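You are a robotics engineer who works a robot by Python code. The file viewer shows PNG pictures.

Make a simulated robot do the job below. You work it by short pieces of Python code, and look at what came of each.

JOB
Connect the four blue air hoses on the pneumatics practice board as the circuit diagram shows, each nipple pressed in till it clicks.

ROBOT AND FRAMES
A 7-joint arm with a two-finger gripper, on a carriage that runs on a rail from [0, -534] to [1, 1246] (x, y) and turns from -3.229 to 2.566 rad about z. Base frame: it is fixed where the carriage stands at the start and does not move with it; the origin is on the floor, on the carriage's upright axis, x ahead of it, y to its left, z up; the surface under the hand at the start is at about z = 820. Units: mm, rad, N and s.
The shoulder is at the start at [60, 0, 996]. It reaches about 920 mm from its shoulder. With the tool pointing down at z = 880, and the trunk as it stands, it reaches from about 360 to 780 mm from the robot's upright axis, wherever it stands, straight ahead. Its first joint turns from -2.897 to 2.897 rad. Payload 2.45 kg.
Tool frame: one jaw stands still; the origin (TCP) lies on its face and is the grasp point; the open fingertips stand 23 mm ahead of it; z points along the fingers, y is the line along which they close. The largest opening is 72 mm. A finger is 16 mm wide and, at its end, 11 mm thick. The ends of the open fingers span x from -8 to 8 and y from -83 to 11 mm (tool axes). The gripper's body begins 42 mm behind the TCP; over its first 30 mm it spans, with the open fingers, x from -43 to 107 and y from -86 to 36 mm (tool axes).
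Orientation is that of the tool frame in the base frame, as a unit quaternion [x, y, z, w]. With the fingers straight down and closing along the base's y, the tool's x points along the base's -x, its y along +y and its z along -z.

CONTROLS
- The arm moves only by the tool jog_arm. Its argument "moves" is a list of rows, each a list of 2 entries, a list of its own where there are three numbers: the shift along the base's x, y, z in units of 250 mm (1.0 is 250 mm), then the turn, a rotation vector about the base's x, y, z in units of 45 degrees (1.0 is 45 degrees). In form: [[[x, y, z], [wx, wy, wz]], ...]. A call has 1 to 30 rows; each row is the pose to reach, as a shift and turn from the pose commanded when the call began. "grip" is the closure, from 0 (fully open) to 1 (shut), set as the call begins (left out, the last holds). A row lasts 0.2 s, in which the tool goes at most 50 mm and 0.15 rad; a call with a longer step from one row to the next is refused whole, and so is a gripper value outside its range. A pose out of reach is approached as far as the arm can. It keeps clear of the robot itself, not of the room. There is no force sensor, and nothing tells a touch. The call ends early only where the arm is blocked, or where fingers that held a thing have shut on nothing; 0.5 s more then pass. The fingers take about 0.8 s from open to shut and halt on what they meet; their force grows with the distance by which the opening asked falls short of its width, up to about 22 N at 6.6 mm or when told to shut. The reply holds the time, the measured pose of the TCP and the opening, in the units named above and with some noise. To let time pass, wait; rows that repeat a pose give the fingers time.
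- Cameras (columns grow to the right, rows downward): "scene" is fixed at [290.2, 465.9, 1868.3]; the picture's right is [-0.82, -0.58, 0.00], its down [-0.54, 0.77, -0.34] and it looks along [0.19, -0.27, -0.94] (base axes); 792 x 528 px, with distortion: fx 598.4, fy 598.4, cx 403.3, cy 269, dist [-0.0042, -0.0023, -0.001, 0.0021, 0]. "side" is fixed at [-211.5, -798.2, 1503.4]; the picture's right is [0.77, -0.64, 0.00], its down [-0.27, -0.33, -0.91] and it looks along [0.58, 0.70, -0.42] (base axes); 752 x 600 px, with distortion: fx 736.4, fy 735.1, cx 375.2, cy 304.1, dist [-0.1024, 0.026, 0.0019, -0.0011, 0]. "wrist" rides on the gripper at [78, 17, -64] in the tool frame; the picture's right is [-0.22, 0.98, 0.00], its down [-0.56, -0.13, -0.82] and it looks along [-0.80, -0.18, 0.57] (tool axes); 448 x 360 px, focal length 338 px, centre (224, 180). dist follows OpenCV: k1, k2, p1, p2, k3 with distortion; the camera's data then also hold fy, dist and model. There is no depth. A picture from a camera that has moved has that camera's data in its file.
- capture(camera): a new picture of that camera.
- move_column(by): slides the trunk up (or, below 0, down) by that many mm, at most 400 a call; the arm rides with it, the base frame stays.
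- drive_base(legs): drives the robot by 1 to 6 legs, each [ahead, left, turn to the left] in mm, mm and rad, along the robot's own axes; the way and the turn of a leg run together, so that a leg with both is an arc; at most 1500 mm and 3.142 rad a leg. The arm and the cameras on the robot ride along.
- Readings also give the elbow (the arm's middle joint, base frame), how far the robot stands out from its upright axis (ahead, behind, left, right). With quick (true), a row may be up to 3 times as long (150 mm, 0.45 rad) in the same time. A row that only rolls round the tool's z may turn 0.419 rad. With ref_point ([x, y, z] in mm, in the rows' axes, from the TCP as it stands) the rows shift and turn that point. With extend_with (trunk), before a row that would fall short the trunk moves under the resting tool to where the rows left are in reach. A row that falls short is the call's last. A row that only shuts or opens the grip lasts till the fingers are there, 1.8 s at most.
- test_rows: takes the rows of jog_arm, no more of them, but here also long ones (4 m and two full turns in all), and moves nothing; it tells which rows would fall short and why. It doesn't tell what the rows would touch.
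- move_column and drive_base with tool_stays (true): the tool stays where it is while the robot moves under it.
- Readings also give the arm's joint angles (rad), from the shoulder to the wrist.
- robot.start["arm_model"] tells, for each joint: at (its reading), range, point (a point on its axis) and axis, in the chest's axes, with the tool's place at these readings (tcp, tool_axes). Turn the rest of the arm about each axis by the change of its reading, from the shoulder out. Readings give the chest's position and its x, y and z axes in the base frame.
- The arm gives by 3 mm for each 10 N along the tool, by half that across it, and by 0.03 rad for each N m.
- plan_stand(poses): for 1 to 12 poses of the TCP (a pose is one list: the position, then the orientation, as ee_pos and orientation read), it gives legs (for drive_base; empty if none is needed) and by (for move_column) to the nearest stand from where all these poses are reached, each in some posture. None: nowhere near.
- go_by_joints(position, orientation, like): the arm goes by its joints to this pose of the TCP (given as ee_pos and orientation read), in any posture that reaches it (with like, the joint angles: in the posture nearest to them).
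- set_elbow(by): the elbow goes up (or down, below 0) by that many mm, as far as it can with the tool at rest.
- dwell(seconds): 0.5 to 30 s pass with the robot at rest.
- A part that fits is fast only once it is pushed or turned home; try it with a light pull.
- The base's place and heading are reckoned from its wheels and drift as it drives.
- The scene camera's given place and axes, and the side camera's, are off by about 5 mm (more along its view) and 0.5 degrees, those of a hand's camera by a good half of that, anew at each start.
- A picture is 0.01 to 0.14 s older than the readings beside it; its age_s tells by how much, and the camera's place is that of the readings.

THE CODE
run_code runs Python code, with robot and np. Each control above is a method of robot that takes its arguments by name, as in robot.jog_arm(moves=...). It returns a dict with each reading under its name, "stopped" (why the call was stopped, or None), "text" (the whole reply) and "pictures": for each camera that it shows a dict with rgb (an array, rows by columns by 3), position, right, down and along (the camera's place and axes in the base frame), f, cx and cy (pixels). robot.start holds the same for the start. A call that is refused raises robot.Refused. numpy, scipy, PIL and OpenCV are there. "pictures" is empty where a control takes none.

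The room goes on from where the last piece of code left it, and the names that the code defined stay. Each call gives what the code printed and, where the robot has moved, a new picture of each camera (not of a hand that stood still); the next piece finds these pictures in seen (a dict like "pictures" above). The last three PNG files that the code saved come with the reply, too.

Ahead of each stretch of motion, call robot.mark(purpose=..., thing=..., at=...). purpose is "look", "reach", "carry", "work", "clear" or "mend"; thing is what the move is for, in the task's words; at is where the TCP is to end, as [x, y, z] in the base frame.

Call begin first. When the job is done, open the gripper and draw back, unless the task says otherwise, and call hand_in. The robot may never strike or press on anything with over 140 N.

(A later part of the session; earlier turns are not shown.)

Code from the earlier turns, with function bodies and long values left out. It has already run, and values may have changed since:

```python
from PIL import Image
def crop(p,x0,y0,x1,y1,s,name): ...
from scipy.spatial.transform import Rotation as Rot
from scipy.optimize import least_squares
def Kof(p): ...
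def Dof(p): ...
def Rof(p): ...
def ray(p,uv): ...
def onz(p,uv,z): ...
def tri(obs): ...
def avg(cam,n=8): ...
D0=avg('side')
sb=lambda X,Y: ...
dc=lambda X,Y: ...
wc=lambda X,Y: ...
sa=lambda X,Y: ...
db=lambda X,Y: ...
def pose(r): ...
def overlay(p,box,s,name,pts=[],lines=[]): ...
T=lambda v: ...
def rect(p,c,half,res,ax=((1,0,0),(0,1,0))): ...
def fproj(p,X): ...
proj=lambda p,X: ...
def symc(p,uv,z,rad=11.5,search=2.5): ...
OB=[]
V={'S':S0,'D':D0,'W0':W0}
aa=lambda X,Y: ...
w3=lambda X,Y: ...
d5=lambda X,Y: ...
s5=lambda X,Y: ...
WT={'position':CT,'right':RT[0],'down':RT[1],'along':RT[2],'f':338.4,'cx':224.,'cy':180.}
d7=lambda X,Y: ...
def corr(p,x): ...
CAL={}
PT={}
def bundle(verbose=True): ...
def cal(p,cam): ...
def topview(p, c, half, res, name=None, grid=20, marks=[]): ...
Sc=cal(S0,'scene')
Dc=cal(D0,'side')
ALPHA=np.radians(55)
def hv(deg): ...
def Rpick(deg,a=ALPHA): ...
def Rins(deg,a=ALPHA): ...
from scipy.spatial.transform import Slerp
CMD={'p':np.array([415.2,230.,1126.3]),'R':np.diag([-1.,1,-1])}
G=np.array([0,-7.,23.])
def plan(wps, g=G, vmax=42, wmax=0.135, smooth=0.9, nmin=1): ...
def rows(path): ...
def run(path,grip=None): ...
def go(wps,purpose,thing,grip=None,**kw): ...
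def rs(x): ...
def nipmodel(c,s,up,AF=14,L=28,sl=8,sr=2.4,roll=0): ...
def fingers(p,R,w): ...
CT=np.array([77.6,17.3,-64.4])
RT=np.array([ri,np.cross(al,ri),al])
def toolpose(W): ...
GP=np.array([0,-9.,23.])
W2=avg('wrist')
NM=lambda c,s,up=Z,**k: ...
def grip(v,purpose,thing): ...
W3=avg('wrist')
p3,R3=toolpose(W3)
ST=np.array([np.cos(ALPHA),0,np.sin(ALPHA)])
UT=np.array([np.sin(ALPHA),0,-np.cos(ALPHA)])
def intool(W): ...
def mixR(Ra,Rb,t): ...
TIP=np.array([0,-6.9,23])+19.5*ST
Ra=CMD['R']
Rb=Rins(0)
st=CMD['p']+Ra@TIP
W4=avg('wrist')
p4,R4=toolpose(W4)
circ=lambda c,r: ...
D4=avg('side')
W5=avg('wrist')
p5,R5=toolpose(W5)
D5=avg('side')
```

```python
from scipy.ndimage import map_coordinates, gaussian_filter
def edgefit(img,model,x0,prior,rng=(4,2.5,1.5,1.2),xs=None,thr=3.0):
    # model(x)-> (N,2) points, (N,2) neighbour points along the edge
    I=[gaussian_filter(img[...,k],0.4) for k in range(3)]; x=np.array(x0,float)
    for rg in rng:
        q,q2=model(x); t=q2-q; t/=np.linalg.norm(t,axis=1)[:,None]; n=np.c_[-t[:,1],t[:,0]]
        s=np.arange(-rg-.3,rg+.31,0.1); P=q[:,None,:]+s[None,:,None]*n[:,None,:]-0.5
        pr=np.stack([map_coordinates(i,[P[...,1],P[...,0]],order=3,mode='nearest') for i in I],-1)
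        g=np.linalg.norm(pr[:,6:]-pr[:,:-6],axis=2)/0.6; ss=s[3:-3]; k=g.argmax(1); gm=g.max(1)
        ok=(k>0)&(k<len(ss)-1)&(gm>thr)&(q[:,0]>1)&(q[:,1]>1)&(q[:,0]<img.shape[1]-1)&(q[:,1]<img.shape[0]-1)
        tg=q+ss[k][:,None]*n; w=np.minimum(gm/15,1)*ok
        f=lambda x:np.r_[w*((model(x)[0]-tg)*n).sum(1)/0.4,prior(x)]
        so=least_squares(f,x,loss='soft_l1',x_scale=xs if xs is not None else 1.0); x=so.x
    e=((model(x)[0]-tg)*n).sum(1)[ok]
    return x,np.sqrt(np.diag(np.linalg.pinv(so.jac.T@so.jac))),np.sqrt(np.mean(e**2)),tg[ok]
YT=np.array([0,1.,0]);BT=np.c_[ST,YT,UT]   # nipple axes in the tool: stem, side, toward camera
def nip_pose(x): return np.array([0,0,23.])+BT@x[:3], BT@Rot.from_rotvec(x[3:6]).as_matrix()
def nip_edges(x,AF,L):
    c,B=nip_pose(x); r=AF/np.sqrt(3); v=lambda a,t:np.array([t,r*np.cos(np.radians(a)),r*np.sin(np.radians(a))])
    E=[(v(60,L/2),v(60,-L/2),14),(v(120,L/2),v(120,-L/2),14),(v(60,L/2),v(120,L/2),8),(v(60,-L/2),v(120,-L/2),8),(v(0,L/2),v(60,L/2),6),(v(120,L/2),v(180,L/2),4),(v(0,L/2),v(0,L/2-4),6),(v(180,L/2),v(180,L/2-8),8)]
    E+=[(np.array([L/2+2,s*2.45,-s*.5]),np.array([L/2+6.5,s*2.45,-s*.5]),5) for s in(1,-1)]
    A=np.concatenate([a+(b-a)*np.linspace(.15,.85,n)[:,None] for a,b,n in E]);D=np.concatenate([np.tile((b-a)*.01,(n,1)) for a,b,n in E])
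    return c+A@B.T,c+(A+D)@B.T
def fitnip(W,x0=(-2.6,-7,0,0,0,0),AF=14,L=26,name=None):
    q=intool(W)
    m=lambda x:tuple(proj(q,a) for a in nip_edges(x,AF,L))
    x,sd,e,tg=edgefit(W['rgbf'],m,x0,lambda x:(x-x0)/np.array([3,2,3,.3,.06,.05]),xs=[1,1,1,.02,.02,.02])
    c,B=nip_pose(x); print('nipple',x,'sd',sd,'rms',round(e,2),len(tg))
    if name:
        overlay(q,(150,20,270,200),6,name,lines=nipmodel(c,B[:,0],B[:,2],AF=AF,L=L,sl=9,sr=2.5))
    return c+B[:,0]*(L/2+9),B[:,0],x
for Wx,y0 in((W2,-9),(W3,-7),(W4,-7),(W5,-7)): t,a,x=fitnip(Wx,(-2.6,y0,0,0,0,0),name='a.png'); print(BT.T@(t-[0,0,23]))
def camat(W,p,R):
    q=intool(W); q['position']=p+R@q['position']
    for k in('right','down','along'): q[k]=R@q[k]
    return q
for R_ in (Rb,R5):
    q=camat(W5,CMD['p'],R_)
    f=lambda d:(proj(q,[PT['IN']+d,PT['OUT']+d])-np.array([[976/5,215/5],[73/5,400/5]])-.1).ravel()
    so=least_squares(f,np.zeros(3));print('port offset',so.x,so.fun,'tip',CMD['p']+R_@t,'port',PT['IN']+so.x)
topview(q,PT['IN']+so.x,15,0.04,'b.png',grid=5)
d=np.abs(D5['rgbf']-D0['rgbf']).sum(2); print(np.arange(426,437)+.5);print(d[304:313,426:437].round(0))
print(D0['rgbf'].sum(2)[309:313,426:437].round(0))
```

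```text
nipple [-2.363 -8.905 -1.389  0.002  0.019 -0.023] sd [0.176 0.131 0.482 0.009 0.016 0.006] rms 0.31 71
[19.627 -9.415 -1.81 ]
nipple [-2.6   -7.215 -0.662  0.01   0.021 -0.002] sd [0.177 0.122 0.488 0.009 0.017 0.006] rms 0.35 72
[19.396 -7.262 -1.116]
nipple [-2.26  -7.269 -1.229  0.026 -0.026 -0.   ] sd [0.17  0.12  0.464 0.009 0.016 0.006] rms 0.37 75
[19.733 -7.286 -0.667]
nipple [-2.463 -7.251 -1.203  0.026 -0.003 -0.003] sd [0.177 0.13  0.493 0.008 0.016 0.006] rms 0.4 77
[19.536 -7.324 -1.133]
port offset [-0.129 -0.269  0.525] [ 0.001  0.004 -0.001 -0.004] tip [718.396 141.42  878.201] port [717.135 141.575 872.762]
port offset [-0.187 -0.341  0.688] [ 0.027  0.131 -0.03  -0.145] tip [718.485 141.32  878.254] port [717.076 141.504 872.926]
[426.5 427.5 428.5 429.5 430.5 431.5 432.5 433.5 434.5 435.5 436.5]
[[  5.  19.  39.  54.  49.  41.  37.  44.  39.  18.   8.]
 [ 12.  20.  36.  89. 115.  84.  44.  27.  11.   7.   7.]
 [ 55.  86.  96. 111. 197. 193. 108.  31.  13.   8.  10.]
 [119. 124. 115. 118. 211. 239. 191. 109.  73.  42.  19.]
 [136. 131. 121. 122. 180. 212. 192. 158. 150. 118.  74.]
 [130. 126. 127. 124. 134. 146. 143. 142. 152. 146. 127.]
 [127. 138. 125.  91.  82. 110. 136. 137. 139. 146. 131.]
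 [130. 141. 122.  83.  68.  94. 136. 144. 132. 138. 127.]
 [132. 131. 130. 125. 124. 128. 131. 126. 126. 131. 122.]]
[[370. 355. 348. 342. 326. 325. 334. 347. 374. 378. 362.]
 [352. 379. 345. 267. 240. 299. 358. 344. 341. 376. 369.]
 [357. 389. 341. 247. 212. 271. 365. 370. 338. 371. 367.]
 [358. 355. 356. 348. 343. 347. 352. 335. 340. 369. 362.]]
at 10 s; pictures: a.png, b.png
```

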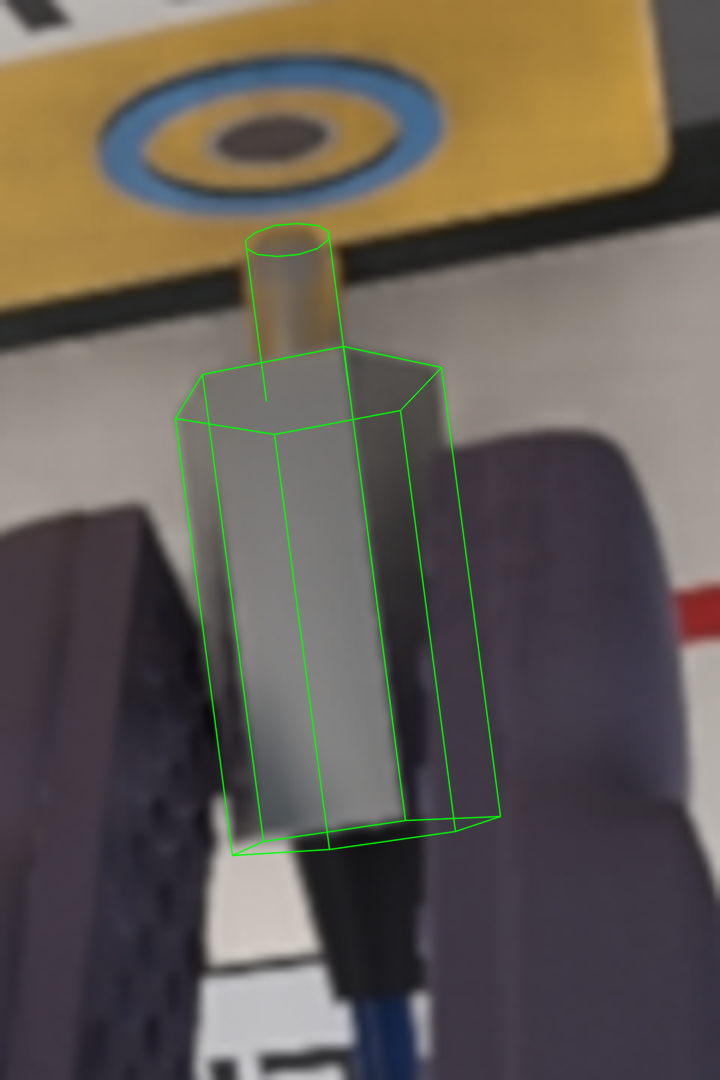

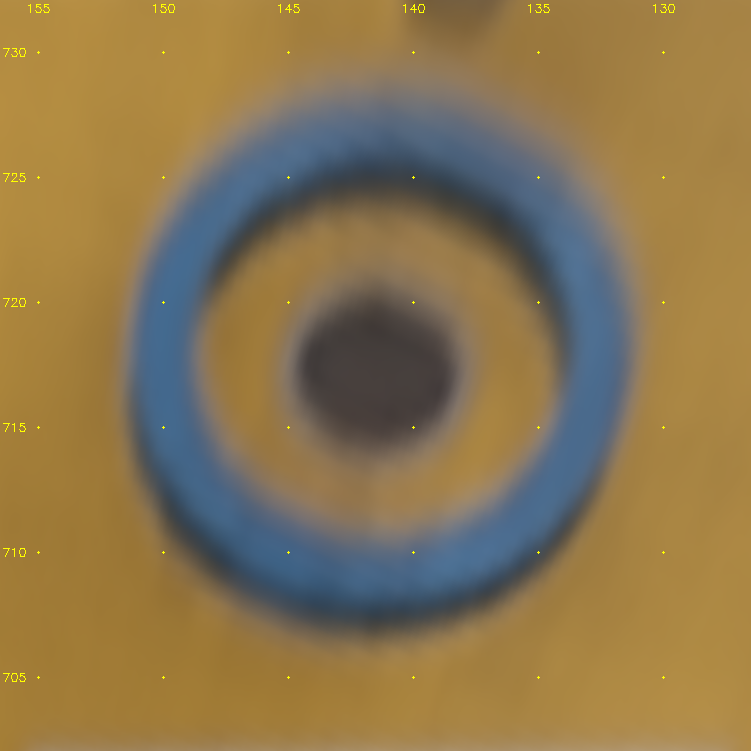

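```python
def steps(ds,purpose,thing,grip=None,R=None):
    R=CMD['R'] if R is None else R
    path=[(CMD['p']+np.array(d,float),R) for d in ds]
    robot.mark(purpose=purpose,thing=thing,at=[round(float(v),1) for v in path[-1][0]])
    return run(path,grip)
r=steps([[-1.8,.3,z] for z in(-2,-4.5,-7.5,-10.5,-13.5,-16.5)],'work','press the nipple into throttle IN')
W6=avg('wrist');t,a,x=fitnip(W6)
q=camat(W6,CMD['p'],CMD['R'])
overlay(q,(0,0,300,200),5,'a.png',pts=[PT['IN']+so.x,PT['OUT']+so.x])
D6=avg('side');overlay(cal(D6,'side'),(350,250,480,360),9,'c.png')
```

```text
t 11.9 n 6 tcp [702.5 149.3 905.5] err [0.229 0.255 5.422] rot err [-0.004 -0.015  0.001] G [715.977 142.227 886.89 ] w 14.8 q [-0.463, 0.782, -0.291, 1.628, 0.084, 0.178, 0.148] elbow [344.6, 131.0, 1259.0]
nipple [-2.549 -7.193 -0.678  0.035 -0.017 -0.012] sd [0.17  0.124 0.453 0.008 0.016 0.006] rms 0.37 71
at 12 s; pictures: scene, wrist, side, a.png, c.png
```

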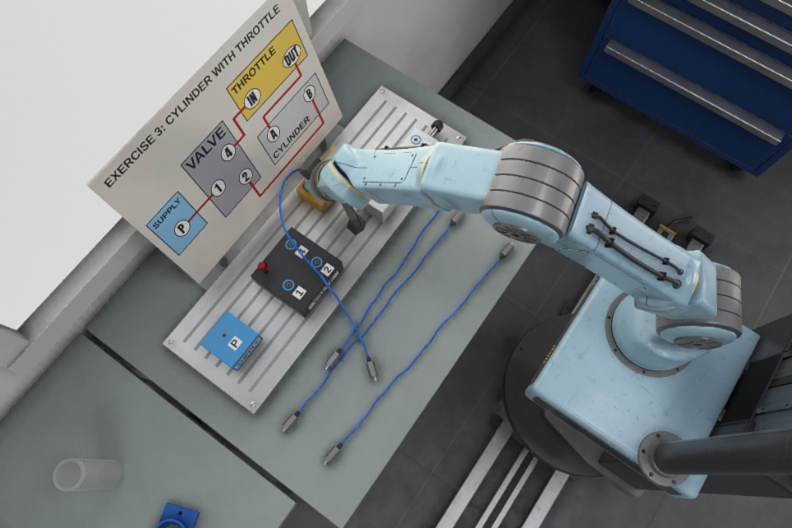

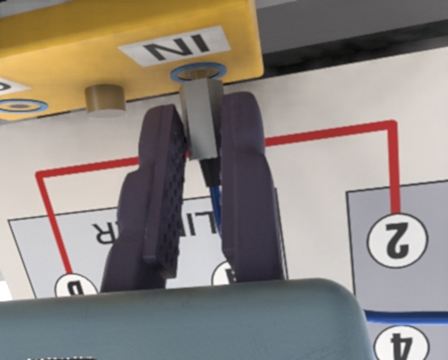

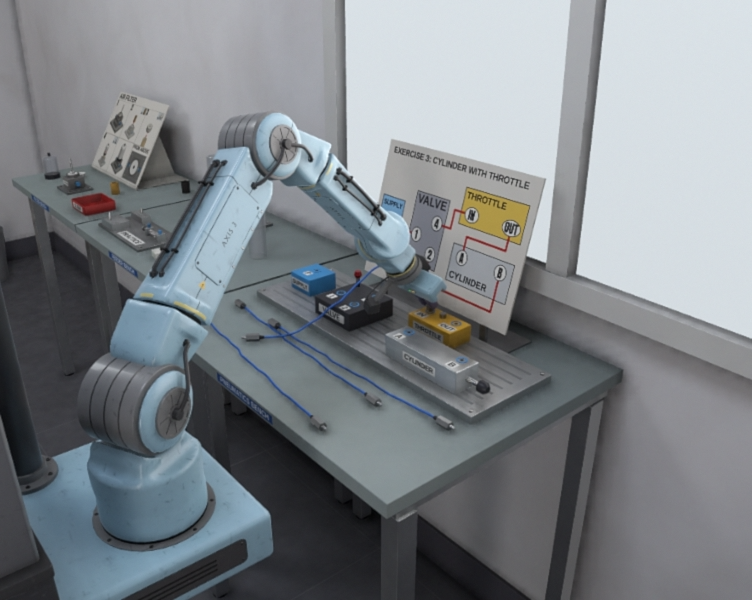

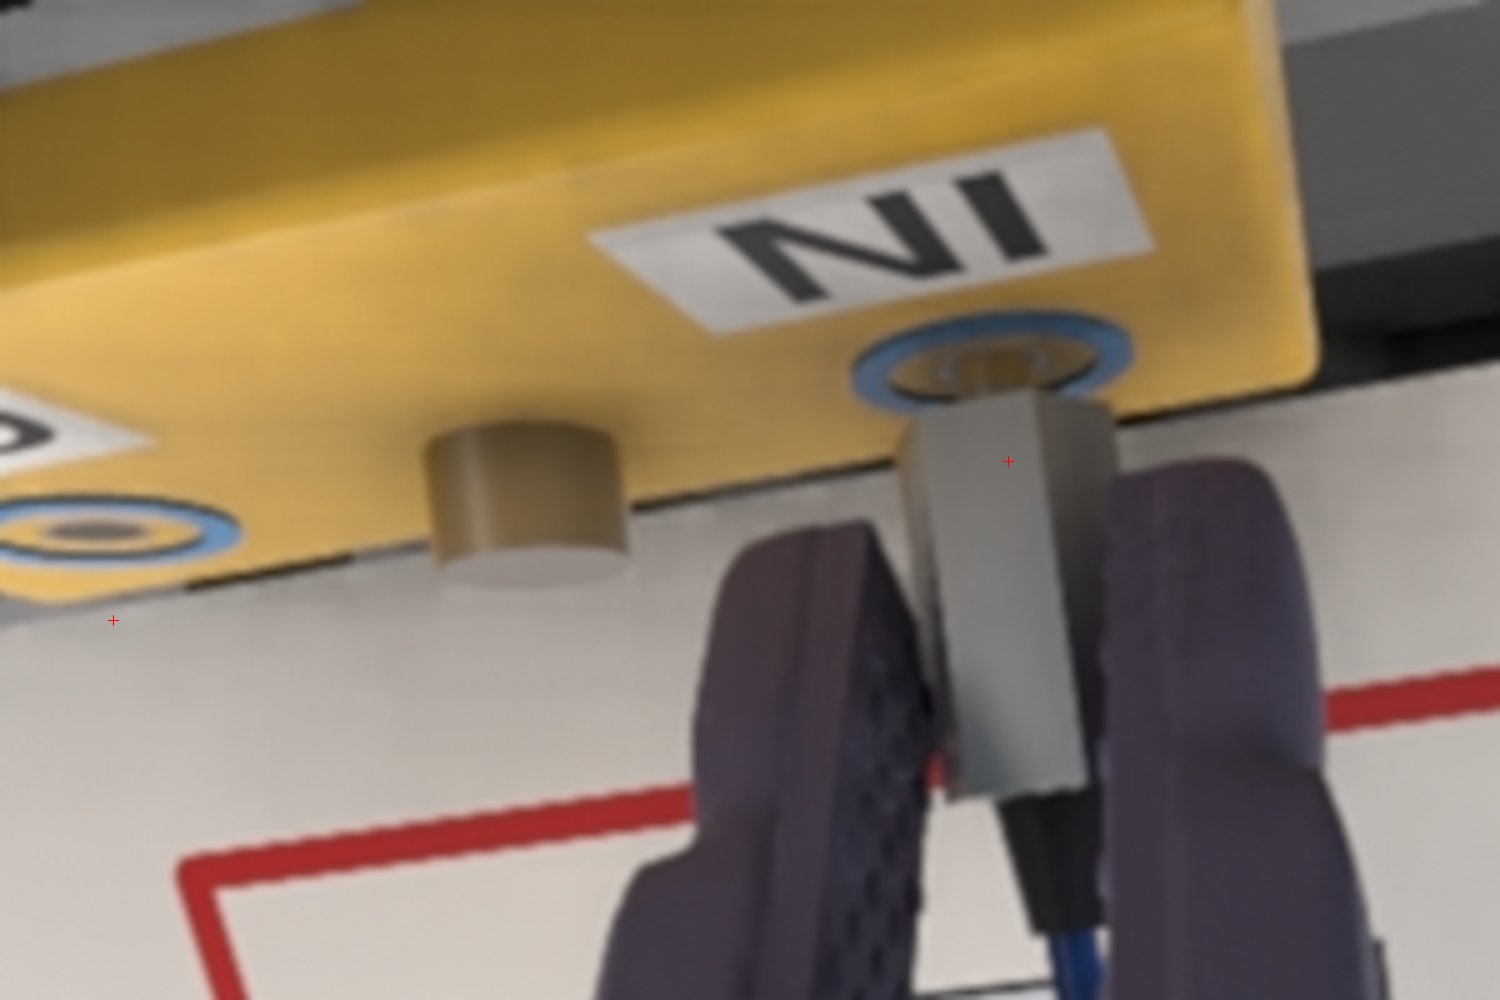

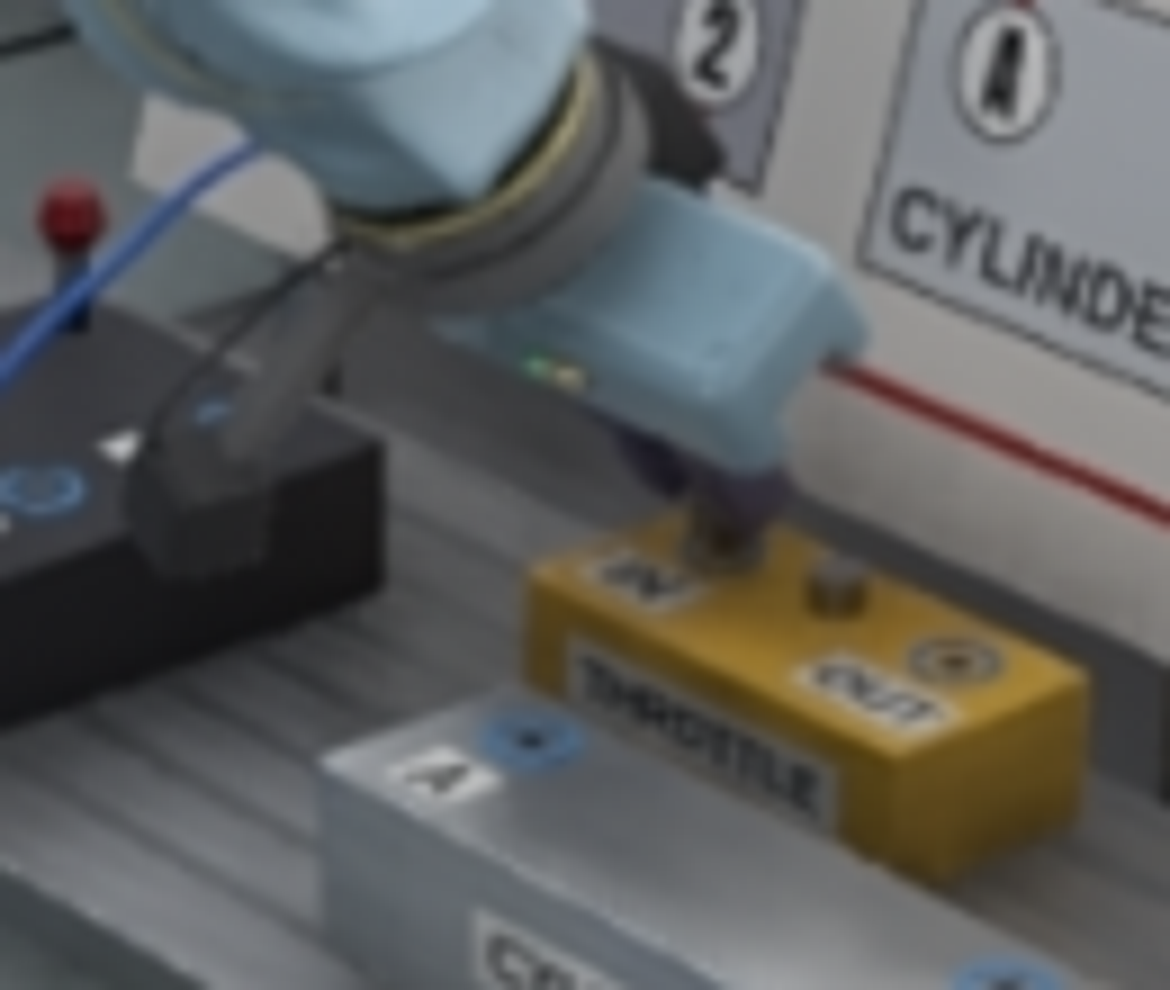

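```python
r=steps([[0,0,z] for z in(-2,-4)],'work','press the nipple into throttle IN')
W7=avg('wrist');t,a,x=fitnip(W7)
print(toolpose(W6)[0],toolpose(W7)[0],CMD['p'])
Image.fromarray(np.hstack([np.array(Image.fromarray(w['rgb']).crop((150,40,260,190)).resize((660,900),Image.BICUBIC)) for w in(W6,W7)])).save('a.png')
```

```text
t 12.5 n 2 tcp [700.8 149.8 902.2] err [-1.471  0.755  6.122] rot err [-0.004 -0.013  0.001] G [714.241 142.727 883.564] w 14.8 q [-0.461, 0.787, -0.29, 1.63, 0.086, 0.169, 0.15] elbow [345.1, 131.0, 1261.6]
nipple [-2.144 -6.27   2.546  0.067 -0.112  0.017] sd [0.185 0.11  0.38  0.009 0.022 0.008] rms 0.35 63
[701.226 149.919 906.292] [700.442 148.515 903.001] [702.271 149.045 896.078]
at 12 s; pictures: scene, wrist, side, a.png
```

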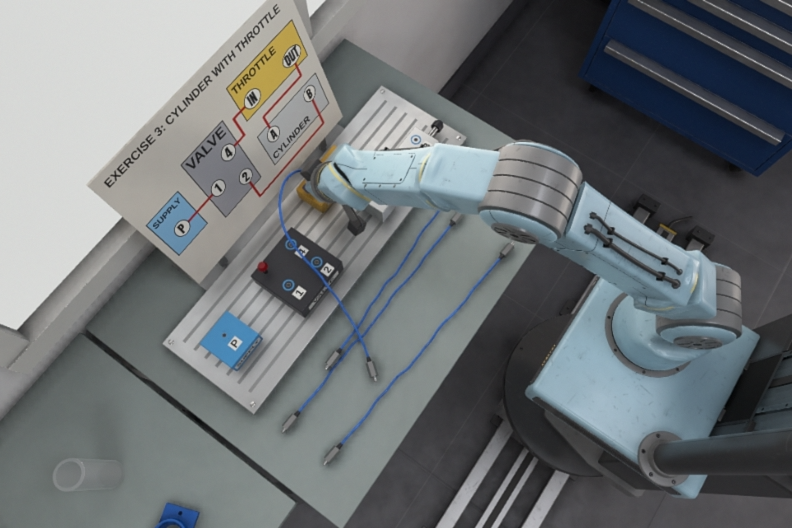

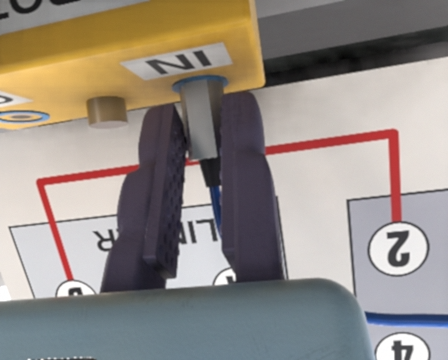

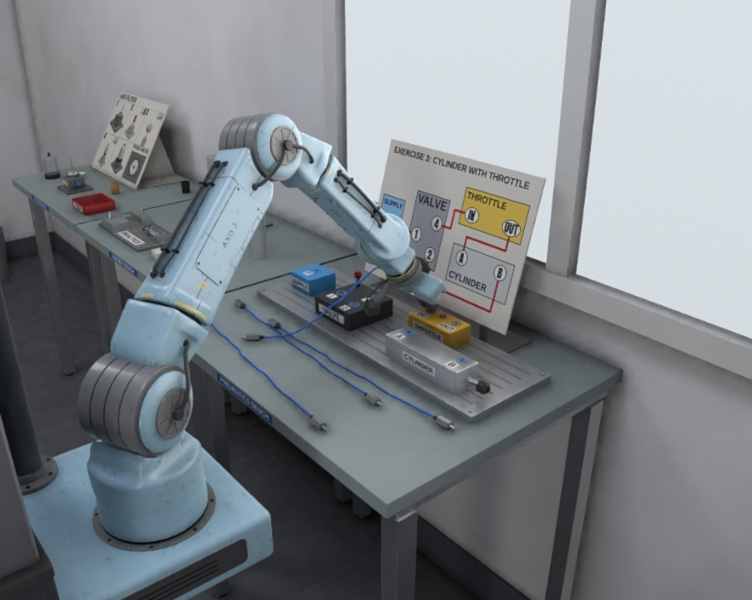

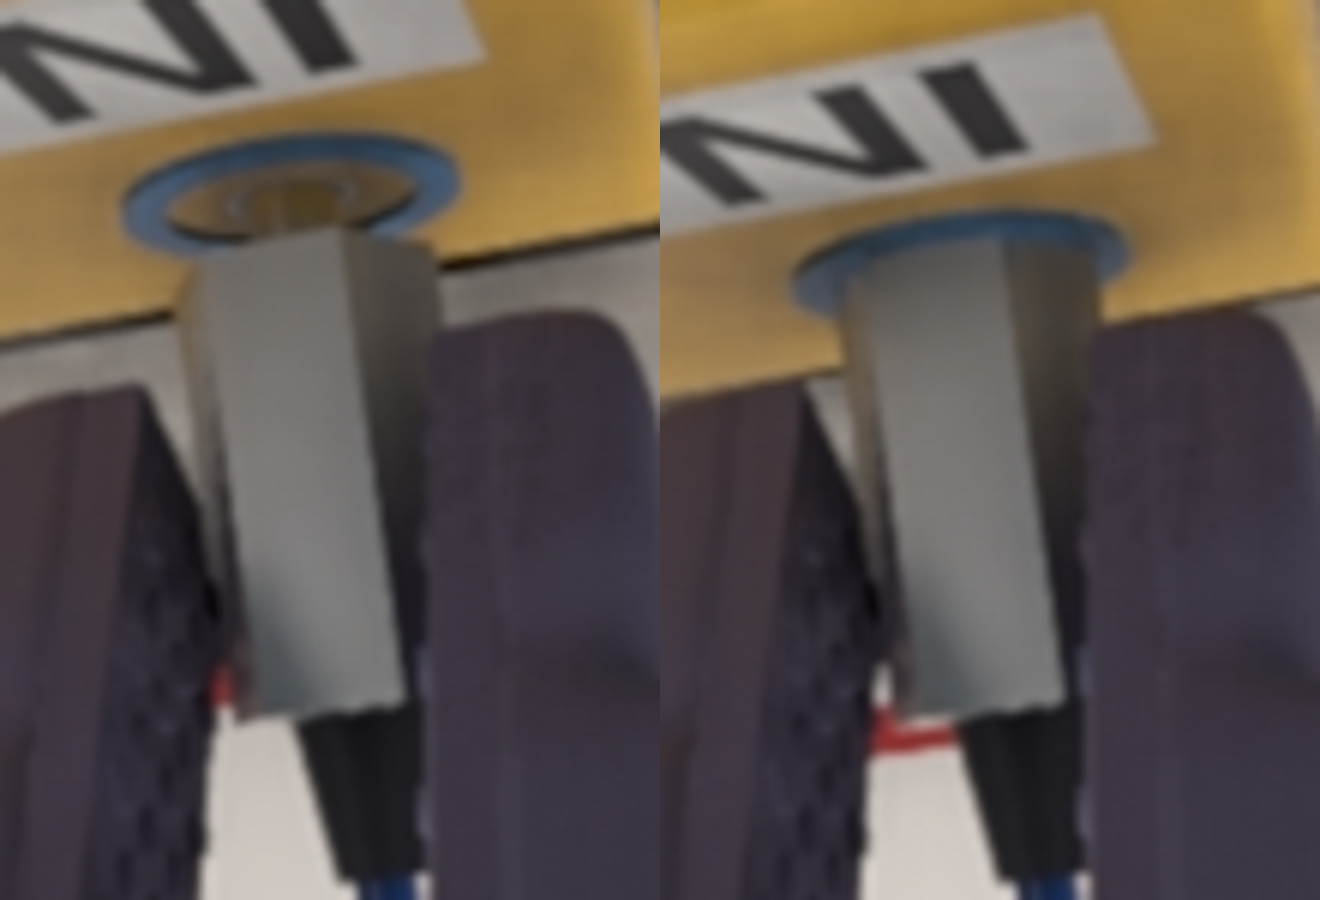

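```python
r=steps([[0,0,z] for z in(-2,)],'work','press the nipple into throttle IN')
W8=avg('wrist')
r=steps([[0,0,z] for z in(6,11)],'work','light pull on the nipple in throttle IN')
W9=avg('wrist')
print(toolpose(W8)[0],toolpose(W9)[0],CMD['p'])
def strip(ws,name='a.png'): Image.fromarray(np.hstack([np.array(Image.fromarray(w['rgb']).crop((155,45,255,190)).resize((500,725),Image.BICUBIC)) for w in ws])).save(name)
strip((W7,W8,W9))
```

```text
t 12.8 n 1 tcp [700.7 149.8 902.2] err [-1.571  0.755  8.122] rot err [-0.004 -0.016  0.001] G [714.188 142.727 883.598] w 14.8 q [-0.461, 0.787, -0.291, 1.632, 0.087, 0.164, 0.152] elbow [345.1, 131.0, 1261.6]
t 13.6 n 2 tcp [701.3 149.8 902.6] err [-0.971  0.755 -2.478] rot err [0.    0.003 0.   ] G [714.428 142.8   883.714] w 14.8 q [-0.456, 0.784, -0.284, 1.623, 0.08, 0.195, 0.141] elbow [345.4, 129.9, 1256.3]
[702.32  149.122 901.458] [701.748 148.64  901.716] [702.271 149.045 905.078]
at 14 s; pictures: scene, wrist, side, a.png
```

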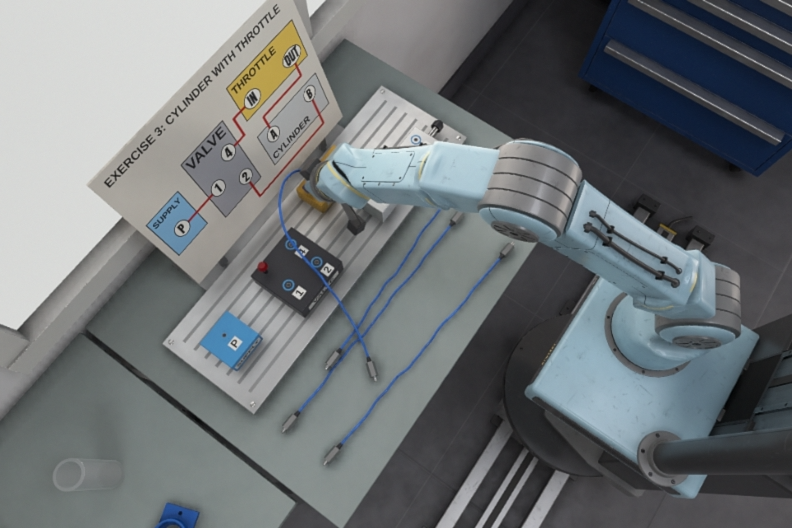

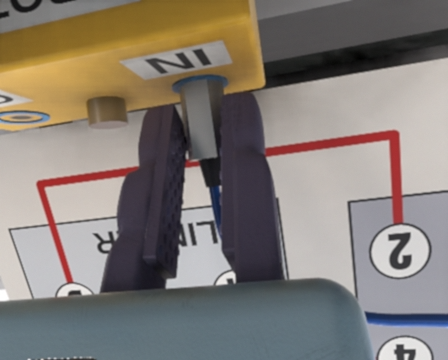

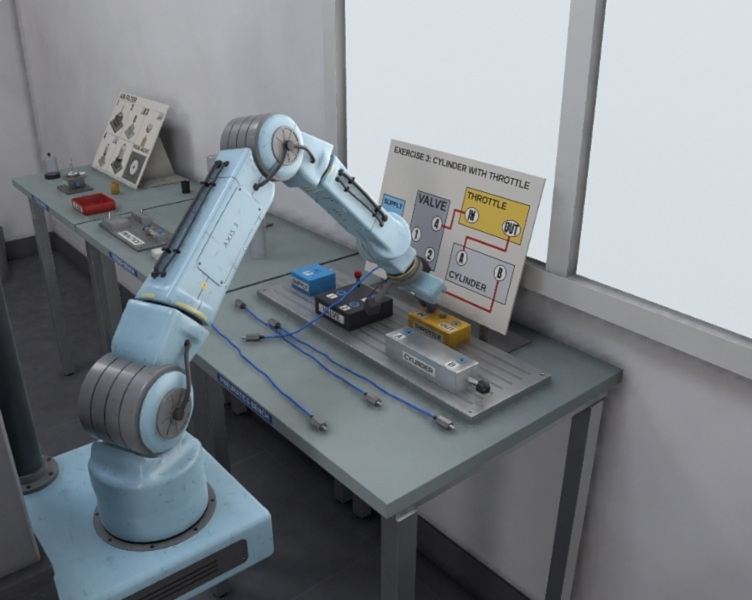

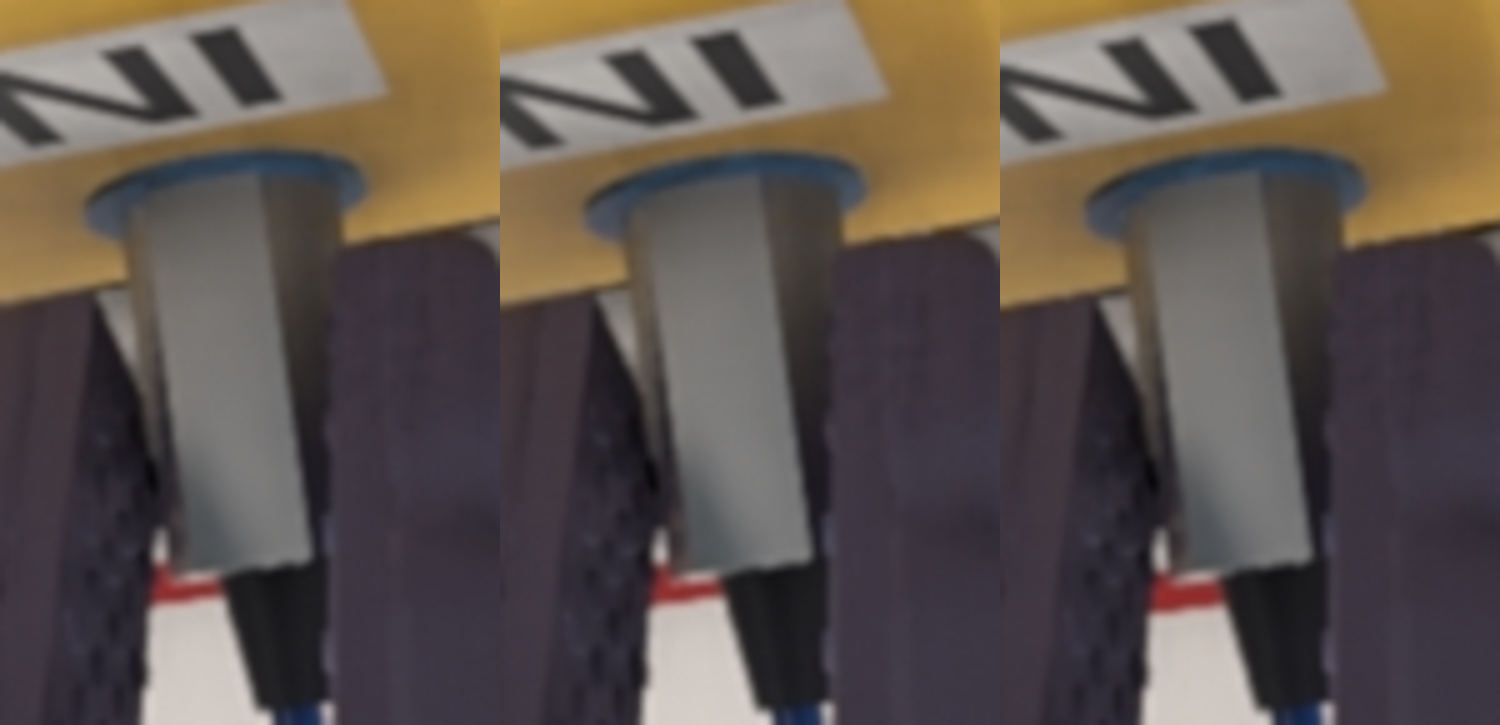

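```python
from scipy.ndimage import distance_transform_edt
from scipy.interpolate import CubicSpline
def look():
    global Sc,Dc
    Sc=cal(avg('scene',4),'scene');Dc=cal(avg('side',4),'side')
def bluemask(p):
    a=p['rgbf'];r,g,b=a[...,0],a[...,1],a[...,2]
    return (b-r>28)&(b-g>22)&((g-r)<0.5*(b-r))
def hosefit(init,views,n=14,L=None,name=None):
    init=np.array(init,float);s=np.r_[0,np.cumsum(np.linalg.norm(np.diff(init,axis=0),axis=1))]
    C=CubicSpline(s,init)(np.linspace(0,s[-1],n))
    DT=[gaussian_filter(distance_transform_edt(~bluemask(p)),1.0) for p in views]
    Bm=CubicSpline(np.arange(n),np.eye(n))(np.linspace(0,n-1,90))
    def f(x):
        c=np.r_[C[:1],x.reshape(-1,3),C[-1:]];X=Bm@c;r=[]
        for p,d in zip(views,DT):
            q=proj(p,X)-.5; v=map_coordinates(d,[q[:,1],q[:,0]],order=1,mode='nearest'); r.append(6*np.tanh(v/6))
        l=np.linalg.norm(np.diff(c,axis=0),axis=1)
        return np.concatenate(r+[np.diff(c,2,axis=0).ravel()/8,np.diff(l)/2,(c-C).ravel()/40])
    x=least_squares(f,C[1:-1].ravel(),diff_step=1e-4).x; X=Bm@np.r_[C[:1],x.reshape(-1,3),C[-1:]]
    print('length',np.linalg.norm(np.diff(X,axis=0),axis=1).sum().round());print(X[::6].round().tolist()); return X
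def both(name,lines=[],pts=[],bs=(170,90,540,480),bd=(180,200,540,470)):
    overlay(Sc,bs,2.4,'/tmp/_s.png',pts,lines);overlay(Dc,bd,2.4,'/tmp/_d.png',pts,lines)
    a=Image.open('/tmp/_s.png');b=Image.open('/tmp/_d.png');im=Image.new('RGB',(a.width+b.width,max(a.height,b.height)));im.paste(a,(0,0));im.paste(b,(a.width,0));im.save(name)
look()
H2=hosefit([PT['IN']+[0,0,35],onz(Sc,(288,175),950),onz(Sc,(279,200),955),onz(Sc,(290,240),925),onz(Sc,(318,276),880),onz(Sc,(350,320),838),onz(Sc,(370,358),827)],[Sc,Dc])
both('a.png',[H2])
topview(Sc,[440,340,827.5],(60,60),0.15,'b.png',grid=10)
```

```text
length 426.0
[[717.0, 142.0, 907.0], [730.0, 184.0, 941.0], [703.0, 226.0, 947.0], [670.0, 256.0, 938.0], [643.0, 268.0, 919.0], [617.0, 270.0, 901.0], [595.0, 274.0, 887.0], [574.0, 279.0, 875.0], [556.0, 284.0, 863.0], [540.0, 289.0, 853.0], [524.0, 295.0, 843.0], [508.0, 301.0, 835.0], [491.0, 308.0, 829.0], [475.0, 317.0, 827.0], [459.0, 327.0, 827.0]]
at 14 s; pictures: _d.png, a.png, b.png
```

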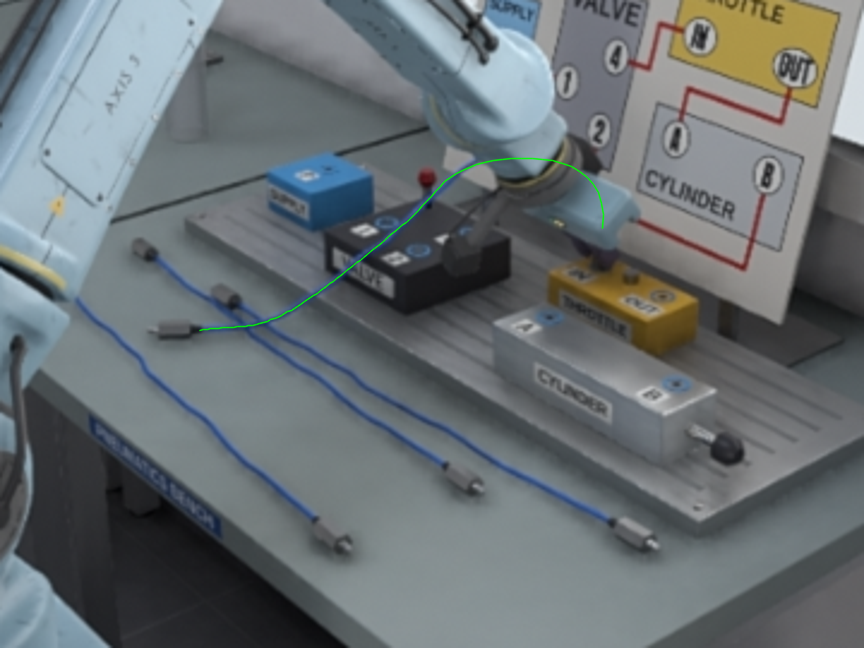

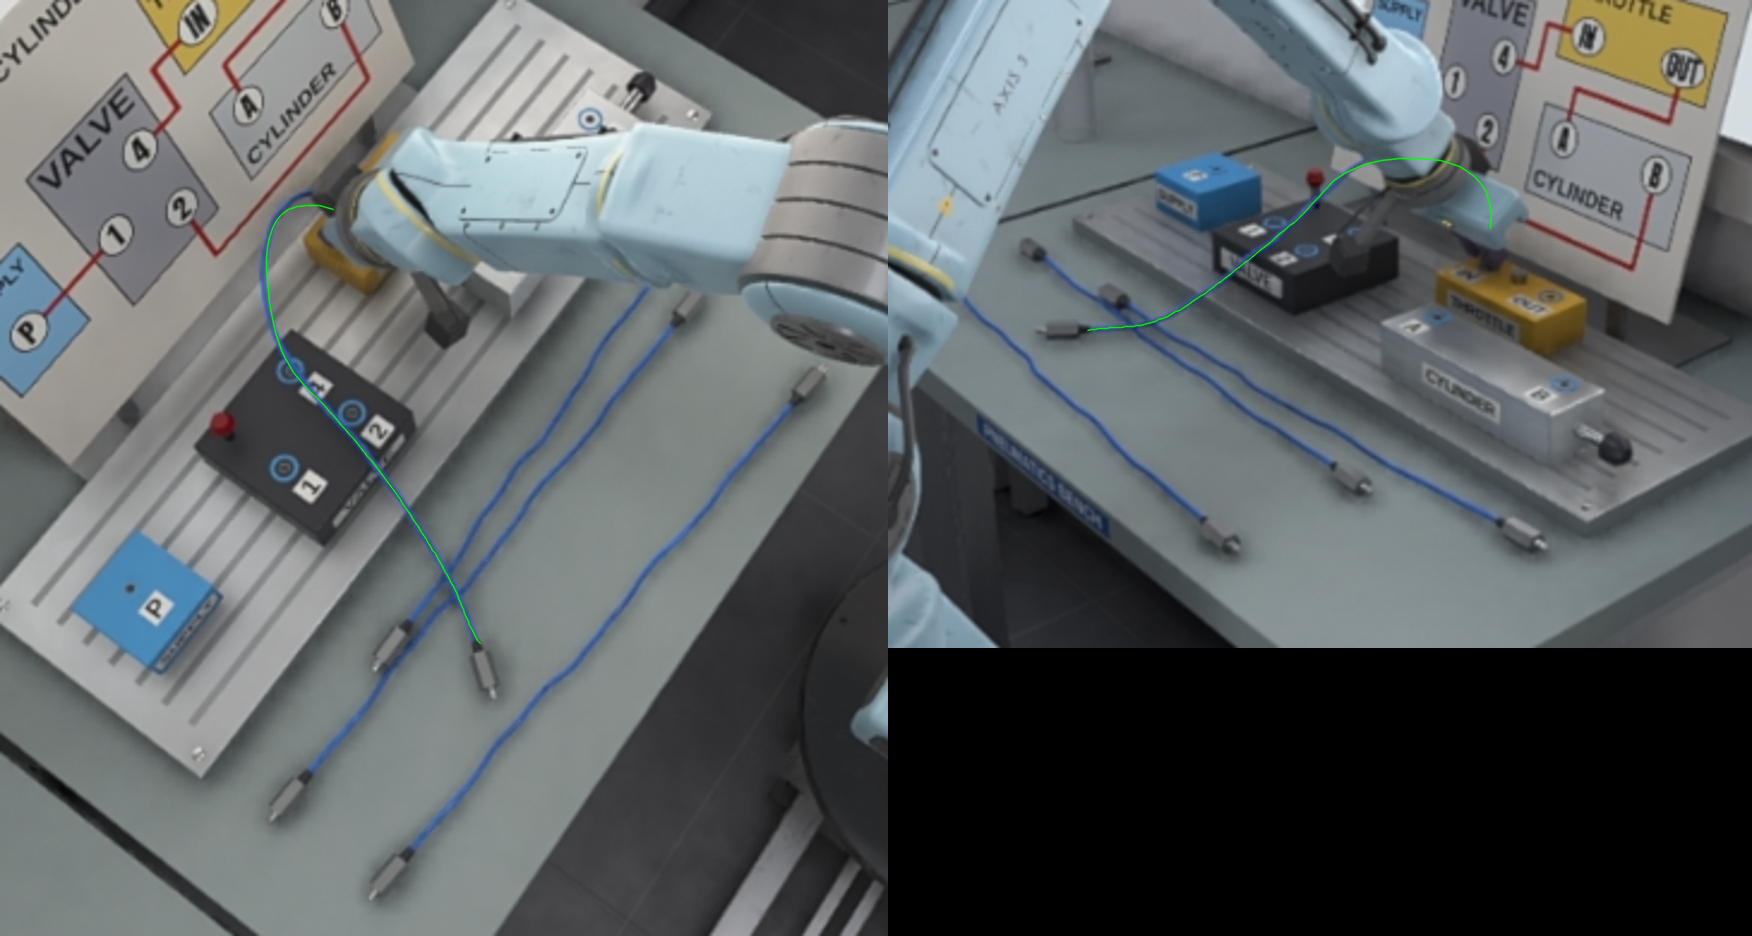

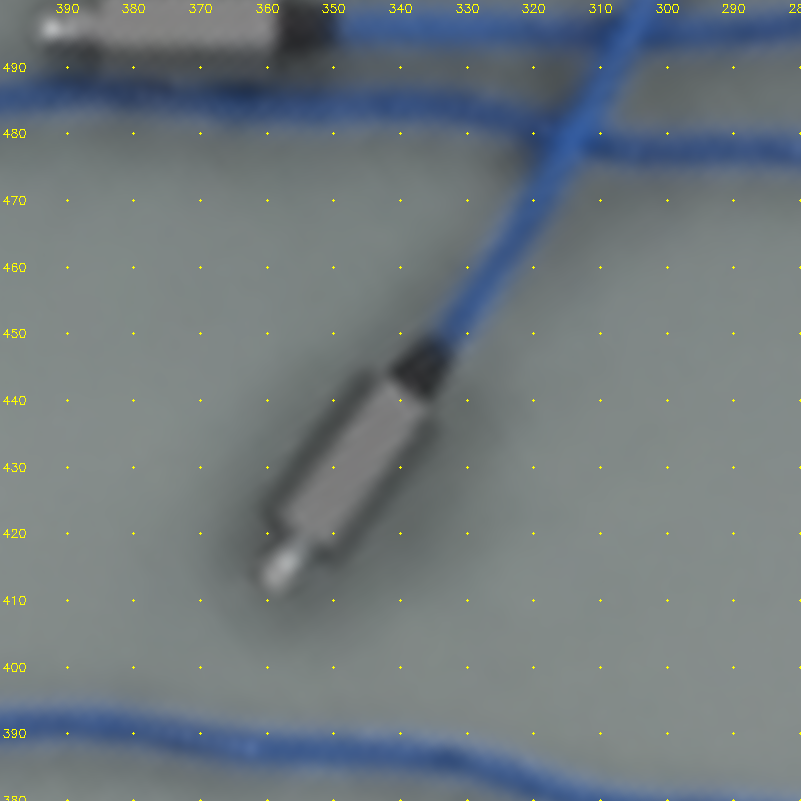

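```python
from scipy.spatial import cKDTree
def boxpts(lo,hi,st=7):
    g=[np.linspace(a,b,max(2,int(np.ceil((b-a)/st))+1)) for a,b in zip(lo,hi)]
    P=np.stack(np.meshgrid(*g,indexing='ij'),-1).reshape(-1,3); return P[((P==np.array(lo))|(P==np.array(hi))).any(1)]
def handpts(w):
    d={'body':boxpts([-20,-86,-72],[20,36,-42]),'conn':boxpts([-43,-15,-90],[-25,15,-58]),
       'fing':np.r_[boxpts([-8,0,-42],[8,13,23],5),boxpts([-8,-w-13,-42],[8,-w,23],5)],
       'cam':np.r_[CT+boxpts([-14,-14,-26],[14,14,0])@RT,np.concatenate([np.linspace([33,7,-80],[85,19,-72],9)+o for o in([0,0,6],[0,0,-12],[0,6,0],[0,-6,0])])]}
    an=np.linspace(0,2*np.pi,32,endpoint=False)
    prof=[(35,z) for z in range(-72,-112,-8)]+[(43,z) for z in range(-112,-150,-8)]+[(57*np.sin(t),-182+57*np.cos(t)) for t in np.linspace(.8,3.1,16)]
    d['wrist']=np.concatenate([np.c_[r*np.cos(an),r*np.sin(an),np.full(32,z)] for r,z in prof]); return d
BOX={'table':([310,-190,700],[850,560,820]),'board':([547,-134,820],[757,526,836]),'cyl':([574,-69,836],[629,113,880.5]),'rod':([590,-112,848],[613,-69,870]),'valve':([579,229,836],[696,342,877]),'lever':([668,313,876],[685,330,913]),
'throttle':([680,49,836],[737,163,873]),'knob':([710,99,872],[724,113,881]),'supply':([619,414,836],[690,488,877])}
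HOSE={}
def clear(path,w=28,sub=3):
    H=handpts(w);best={}
    ps=[(CMD['p'],CMD['R'])]+list(path) if len(path)>1 else list(path)*2
    trees={k:cKDTree(v) for k,v in HOSE.items()}
    for i in range(len(ps)-1):
        for t in np.linspace(0,1,sub+1)[1:]:
            p=ps[i][0]*(1-t)+ps[i+1][0]*t;R=mixR(ps[i][1],ps[i+1][1],t)
            for pn,P in H.items():
                X=p+P@R.T; ds={}
                for k,(lo,hi) in BOX.items():
                    e=np.maximum(np.array(lo)-X,X-np.array(hi)); ds[k]=(np.linalg.norm(np.maximum(e,0),axis=1)+np.minimum(e.max(1),0)).min()
                ds['sign']=((764+(X[:,2]-865)*0.27-X[:,0])*0.965).min()
                for k,tr in trees.items(): ds[k]=tr.query(X)[0].min()-2.5
                for k,v in ds.items():
                    kk=(k,pn=='fing')
                    if v<best.get(kk,(30,))[0]: best[kk]=(round(float(v),1),pn,i)
    print(len(path),'rows;',{k[0]+('/f' if k[1] else ''):v for k,v in best.items()})
HOSE['h2']=H2[3:]
a50=np.radians(50)
g0=CMD['p']+CMD['R']@GP;Ra=CMD['R'];Rb=Rpick(145,a50)
c=np.array([429.8,347,827.4])
wps=[(g0-Ra[:,2]*55+[0,4,0],Ra),([580,170,1010],mixR(Ra,Rb,.35)),([440,335,940],mixR(Ra,Rb,.95)),(c+2*hv(145)+[0,0,28]+4*Rb[:,1],Rb)]
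path=plan(wps,g=GP);clear(path);print(robot.test_rows(moves=rows(path))['text'])
clear([(c+2*hv(145)-Rb@GP,Rb)])
Ri=Rins(0,a50);clear([(PT['4']+[0,0,10.5]-Ri@G,Ri)],15)
```

```text
15 rows; {'throttle/f': (14.7, 'fing', 0), 'knob/f': (8.8, 'fing', 0), 'h2/f': (26.6, 'fing', 0), 'table/f': (29.3, 'fing', 14)}
every row is in reach
1 rows; {'h2': (9.4, 'conn', 0), 'table': (26.5, 'conn', 0), 'table/f': (1.3, 'fing', 0), 'h2/f': (11.1, 'fing', 0), 'valve': (26.7, 'wrist', 0)}
1 rows; {'h2': (17.8, 'body', 0), 'valve/f': (4.8, 'fing', 0), 'h2/f': (-1.5, 'fing', 0), 'valve': (23.3, 'cam', 0)}
at 14 s; pictures: scene, wrist, side
```

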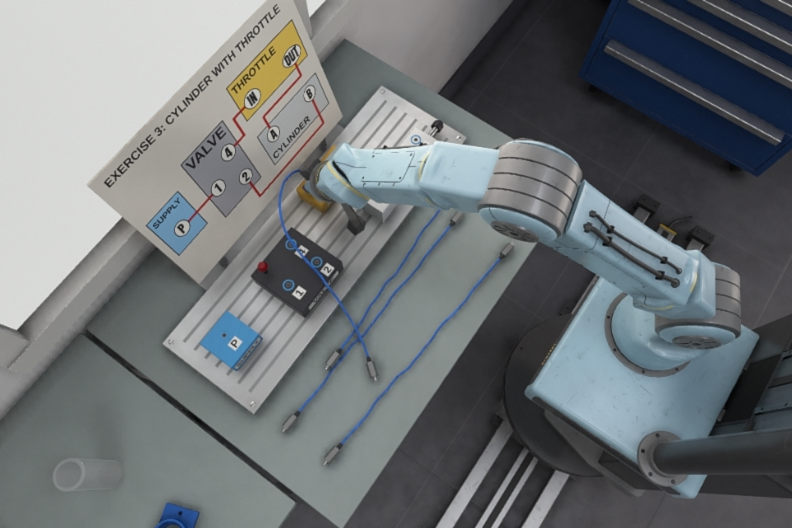

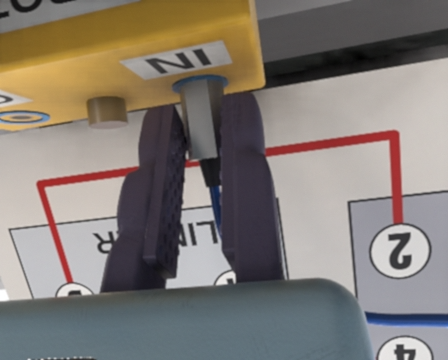

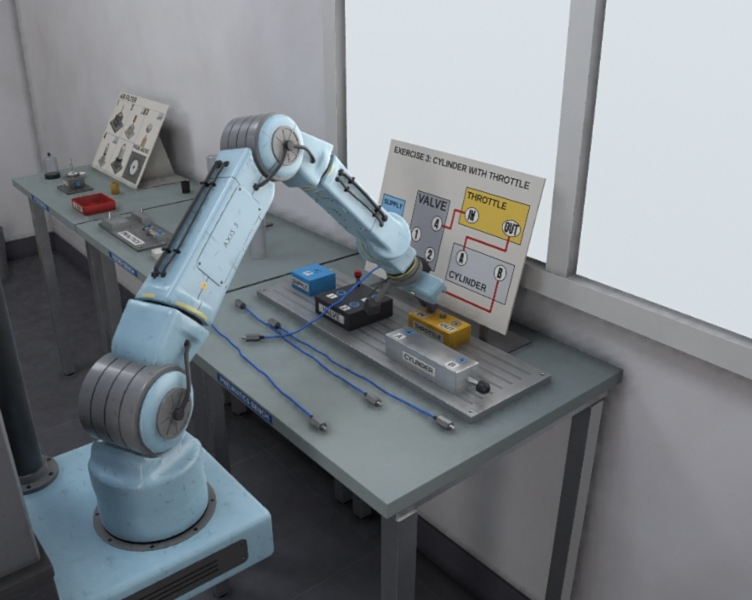

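```python
OPEN=0.63
def setalpha(a):
    global ALPHA,ST,UT,BT
    ALPHA=a;ST=np.array([np.cos(a),0,np.sin(a)]);UT=np.array([np.sin(a),0,-np.cos(a)]);BT=np.c_[ST,YT,UT]
r=steps([[0,0,-2.5],[0,0.5,-2.5]],'clear','nipple in throttle IN',grip=OPEN)
if r['grip_width']>18:
    r=go(wps,'reach','second nipple of the hose, for valve port 4',g=GP)
    setalpha(a50)
    W=avg('wrist');q=camat(W,CMD['p'],CMD['R']);print(toolpose(W)[0]-CMD['p'])
    overlay(q,(100,20,300,290),4,'a.png',lines=NM(c-[0,0,1.5],hv(145)))
```

```text
t 14.6 n 2 tcp [702.7 150.8 903.7] err [0.429 1.255 1.122] rot err [ 0.006 -0.003  0.002] G [715.959 143.932 884.858] w 26.8 q [-0.45, 0.784, -0.278, 1.625, 0.084, 0.188, 0.143] elbow [347.4, 127.9, 1258.5]
t 18.1 n 15 tcp [449.1 349.4 871.4] err [-0.951  0.71   1.216] rot err [-0.003  0.001 -0.002] G [430.643 353.762 856.624] w 26.8 q [-0.555, 0.899, -0.099, 1.581, 0.394, 1.569, 0.11] elbow [354.6, 176.2, 1219.0]
[-0.864  0.858  1.918]
at 18 s; pictures: scene, wrist, side, a.png
```

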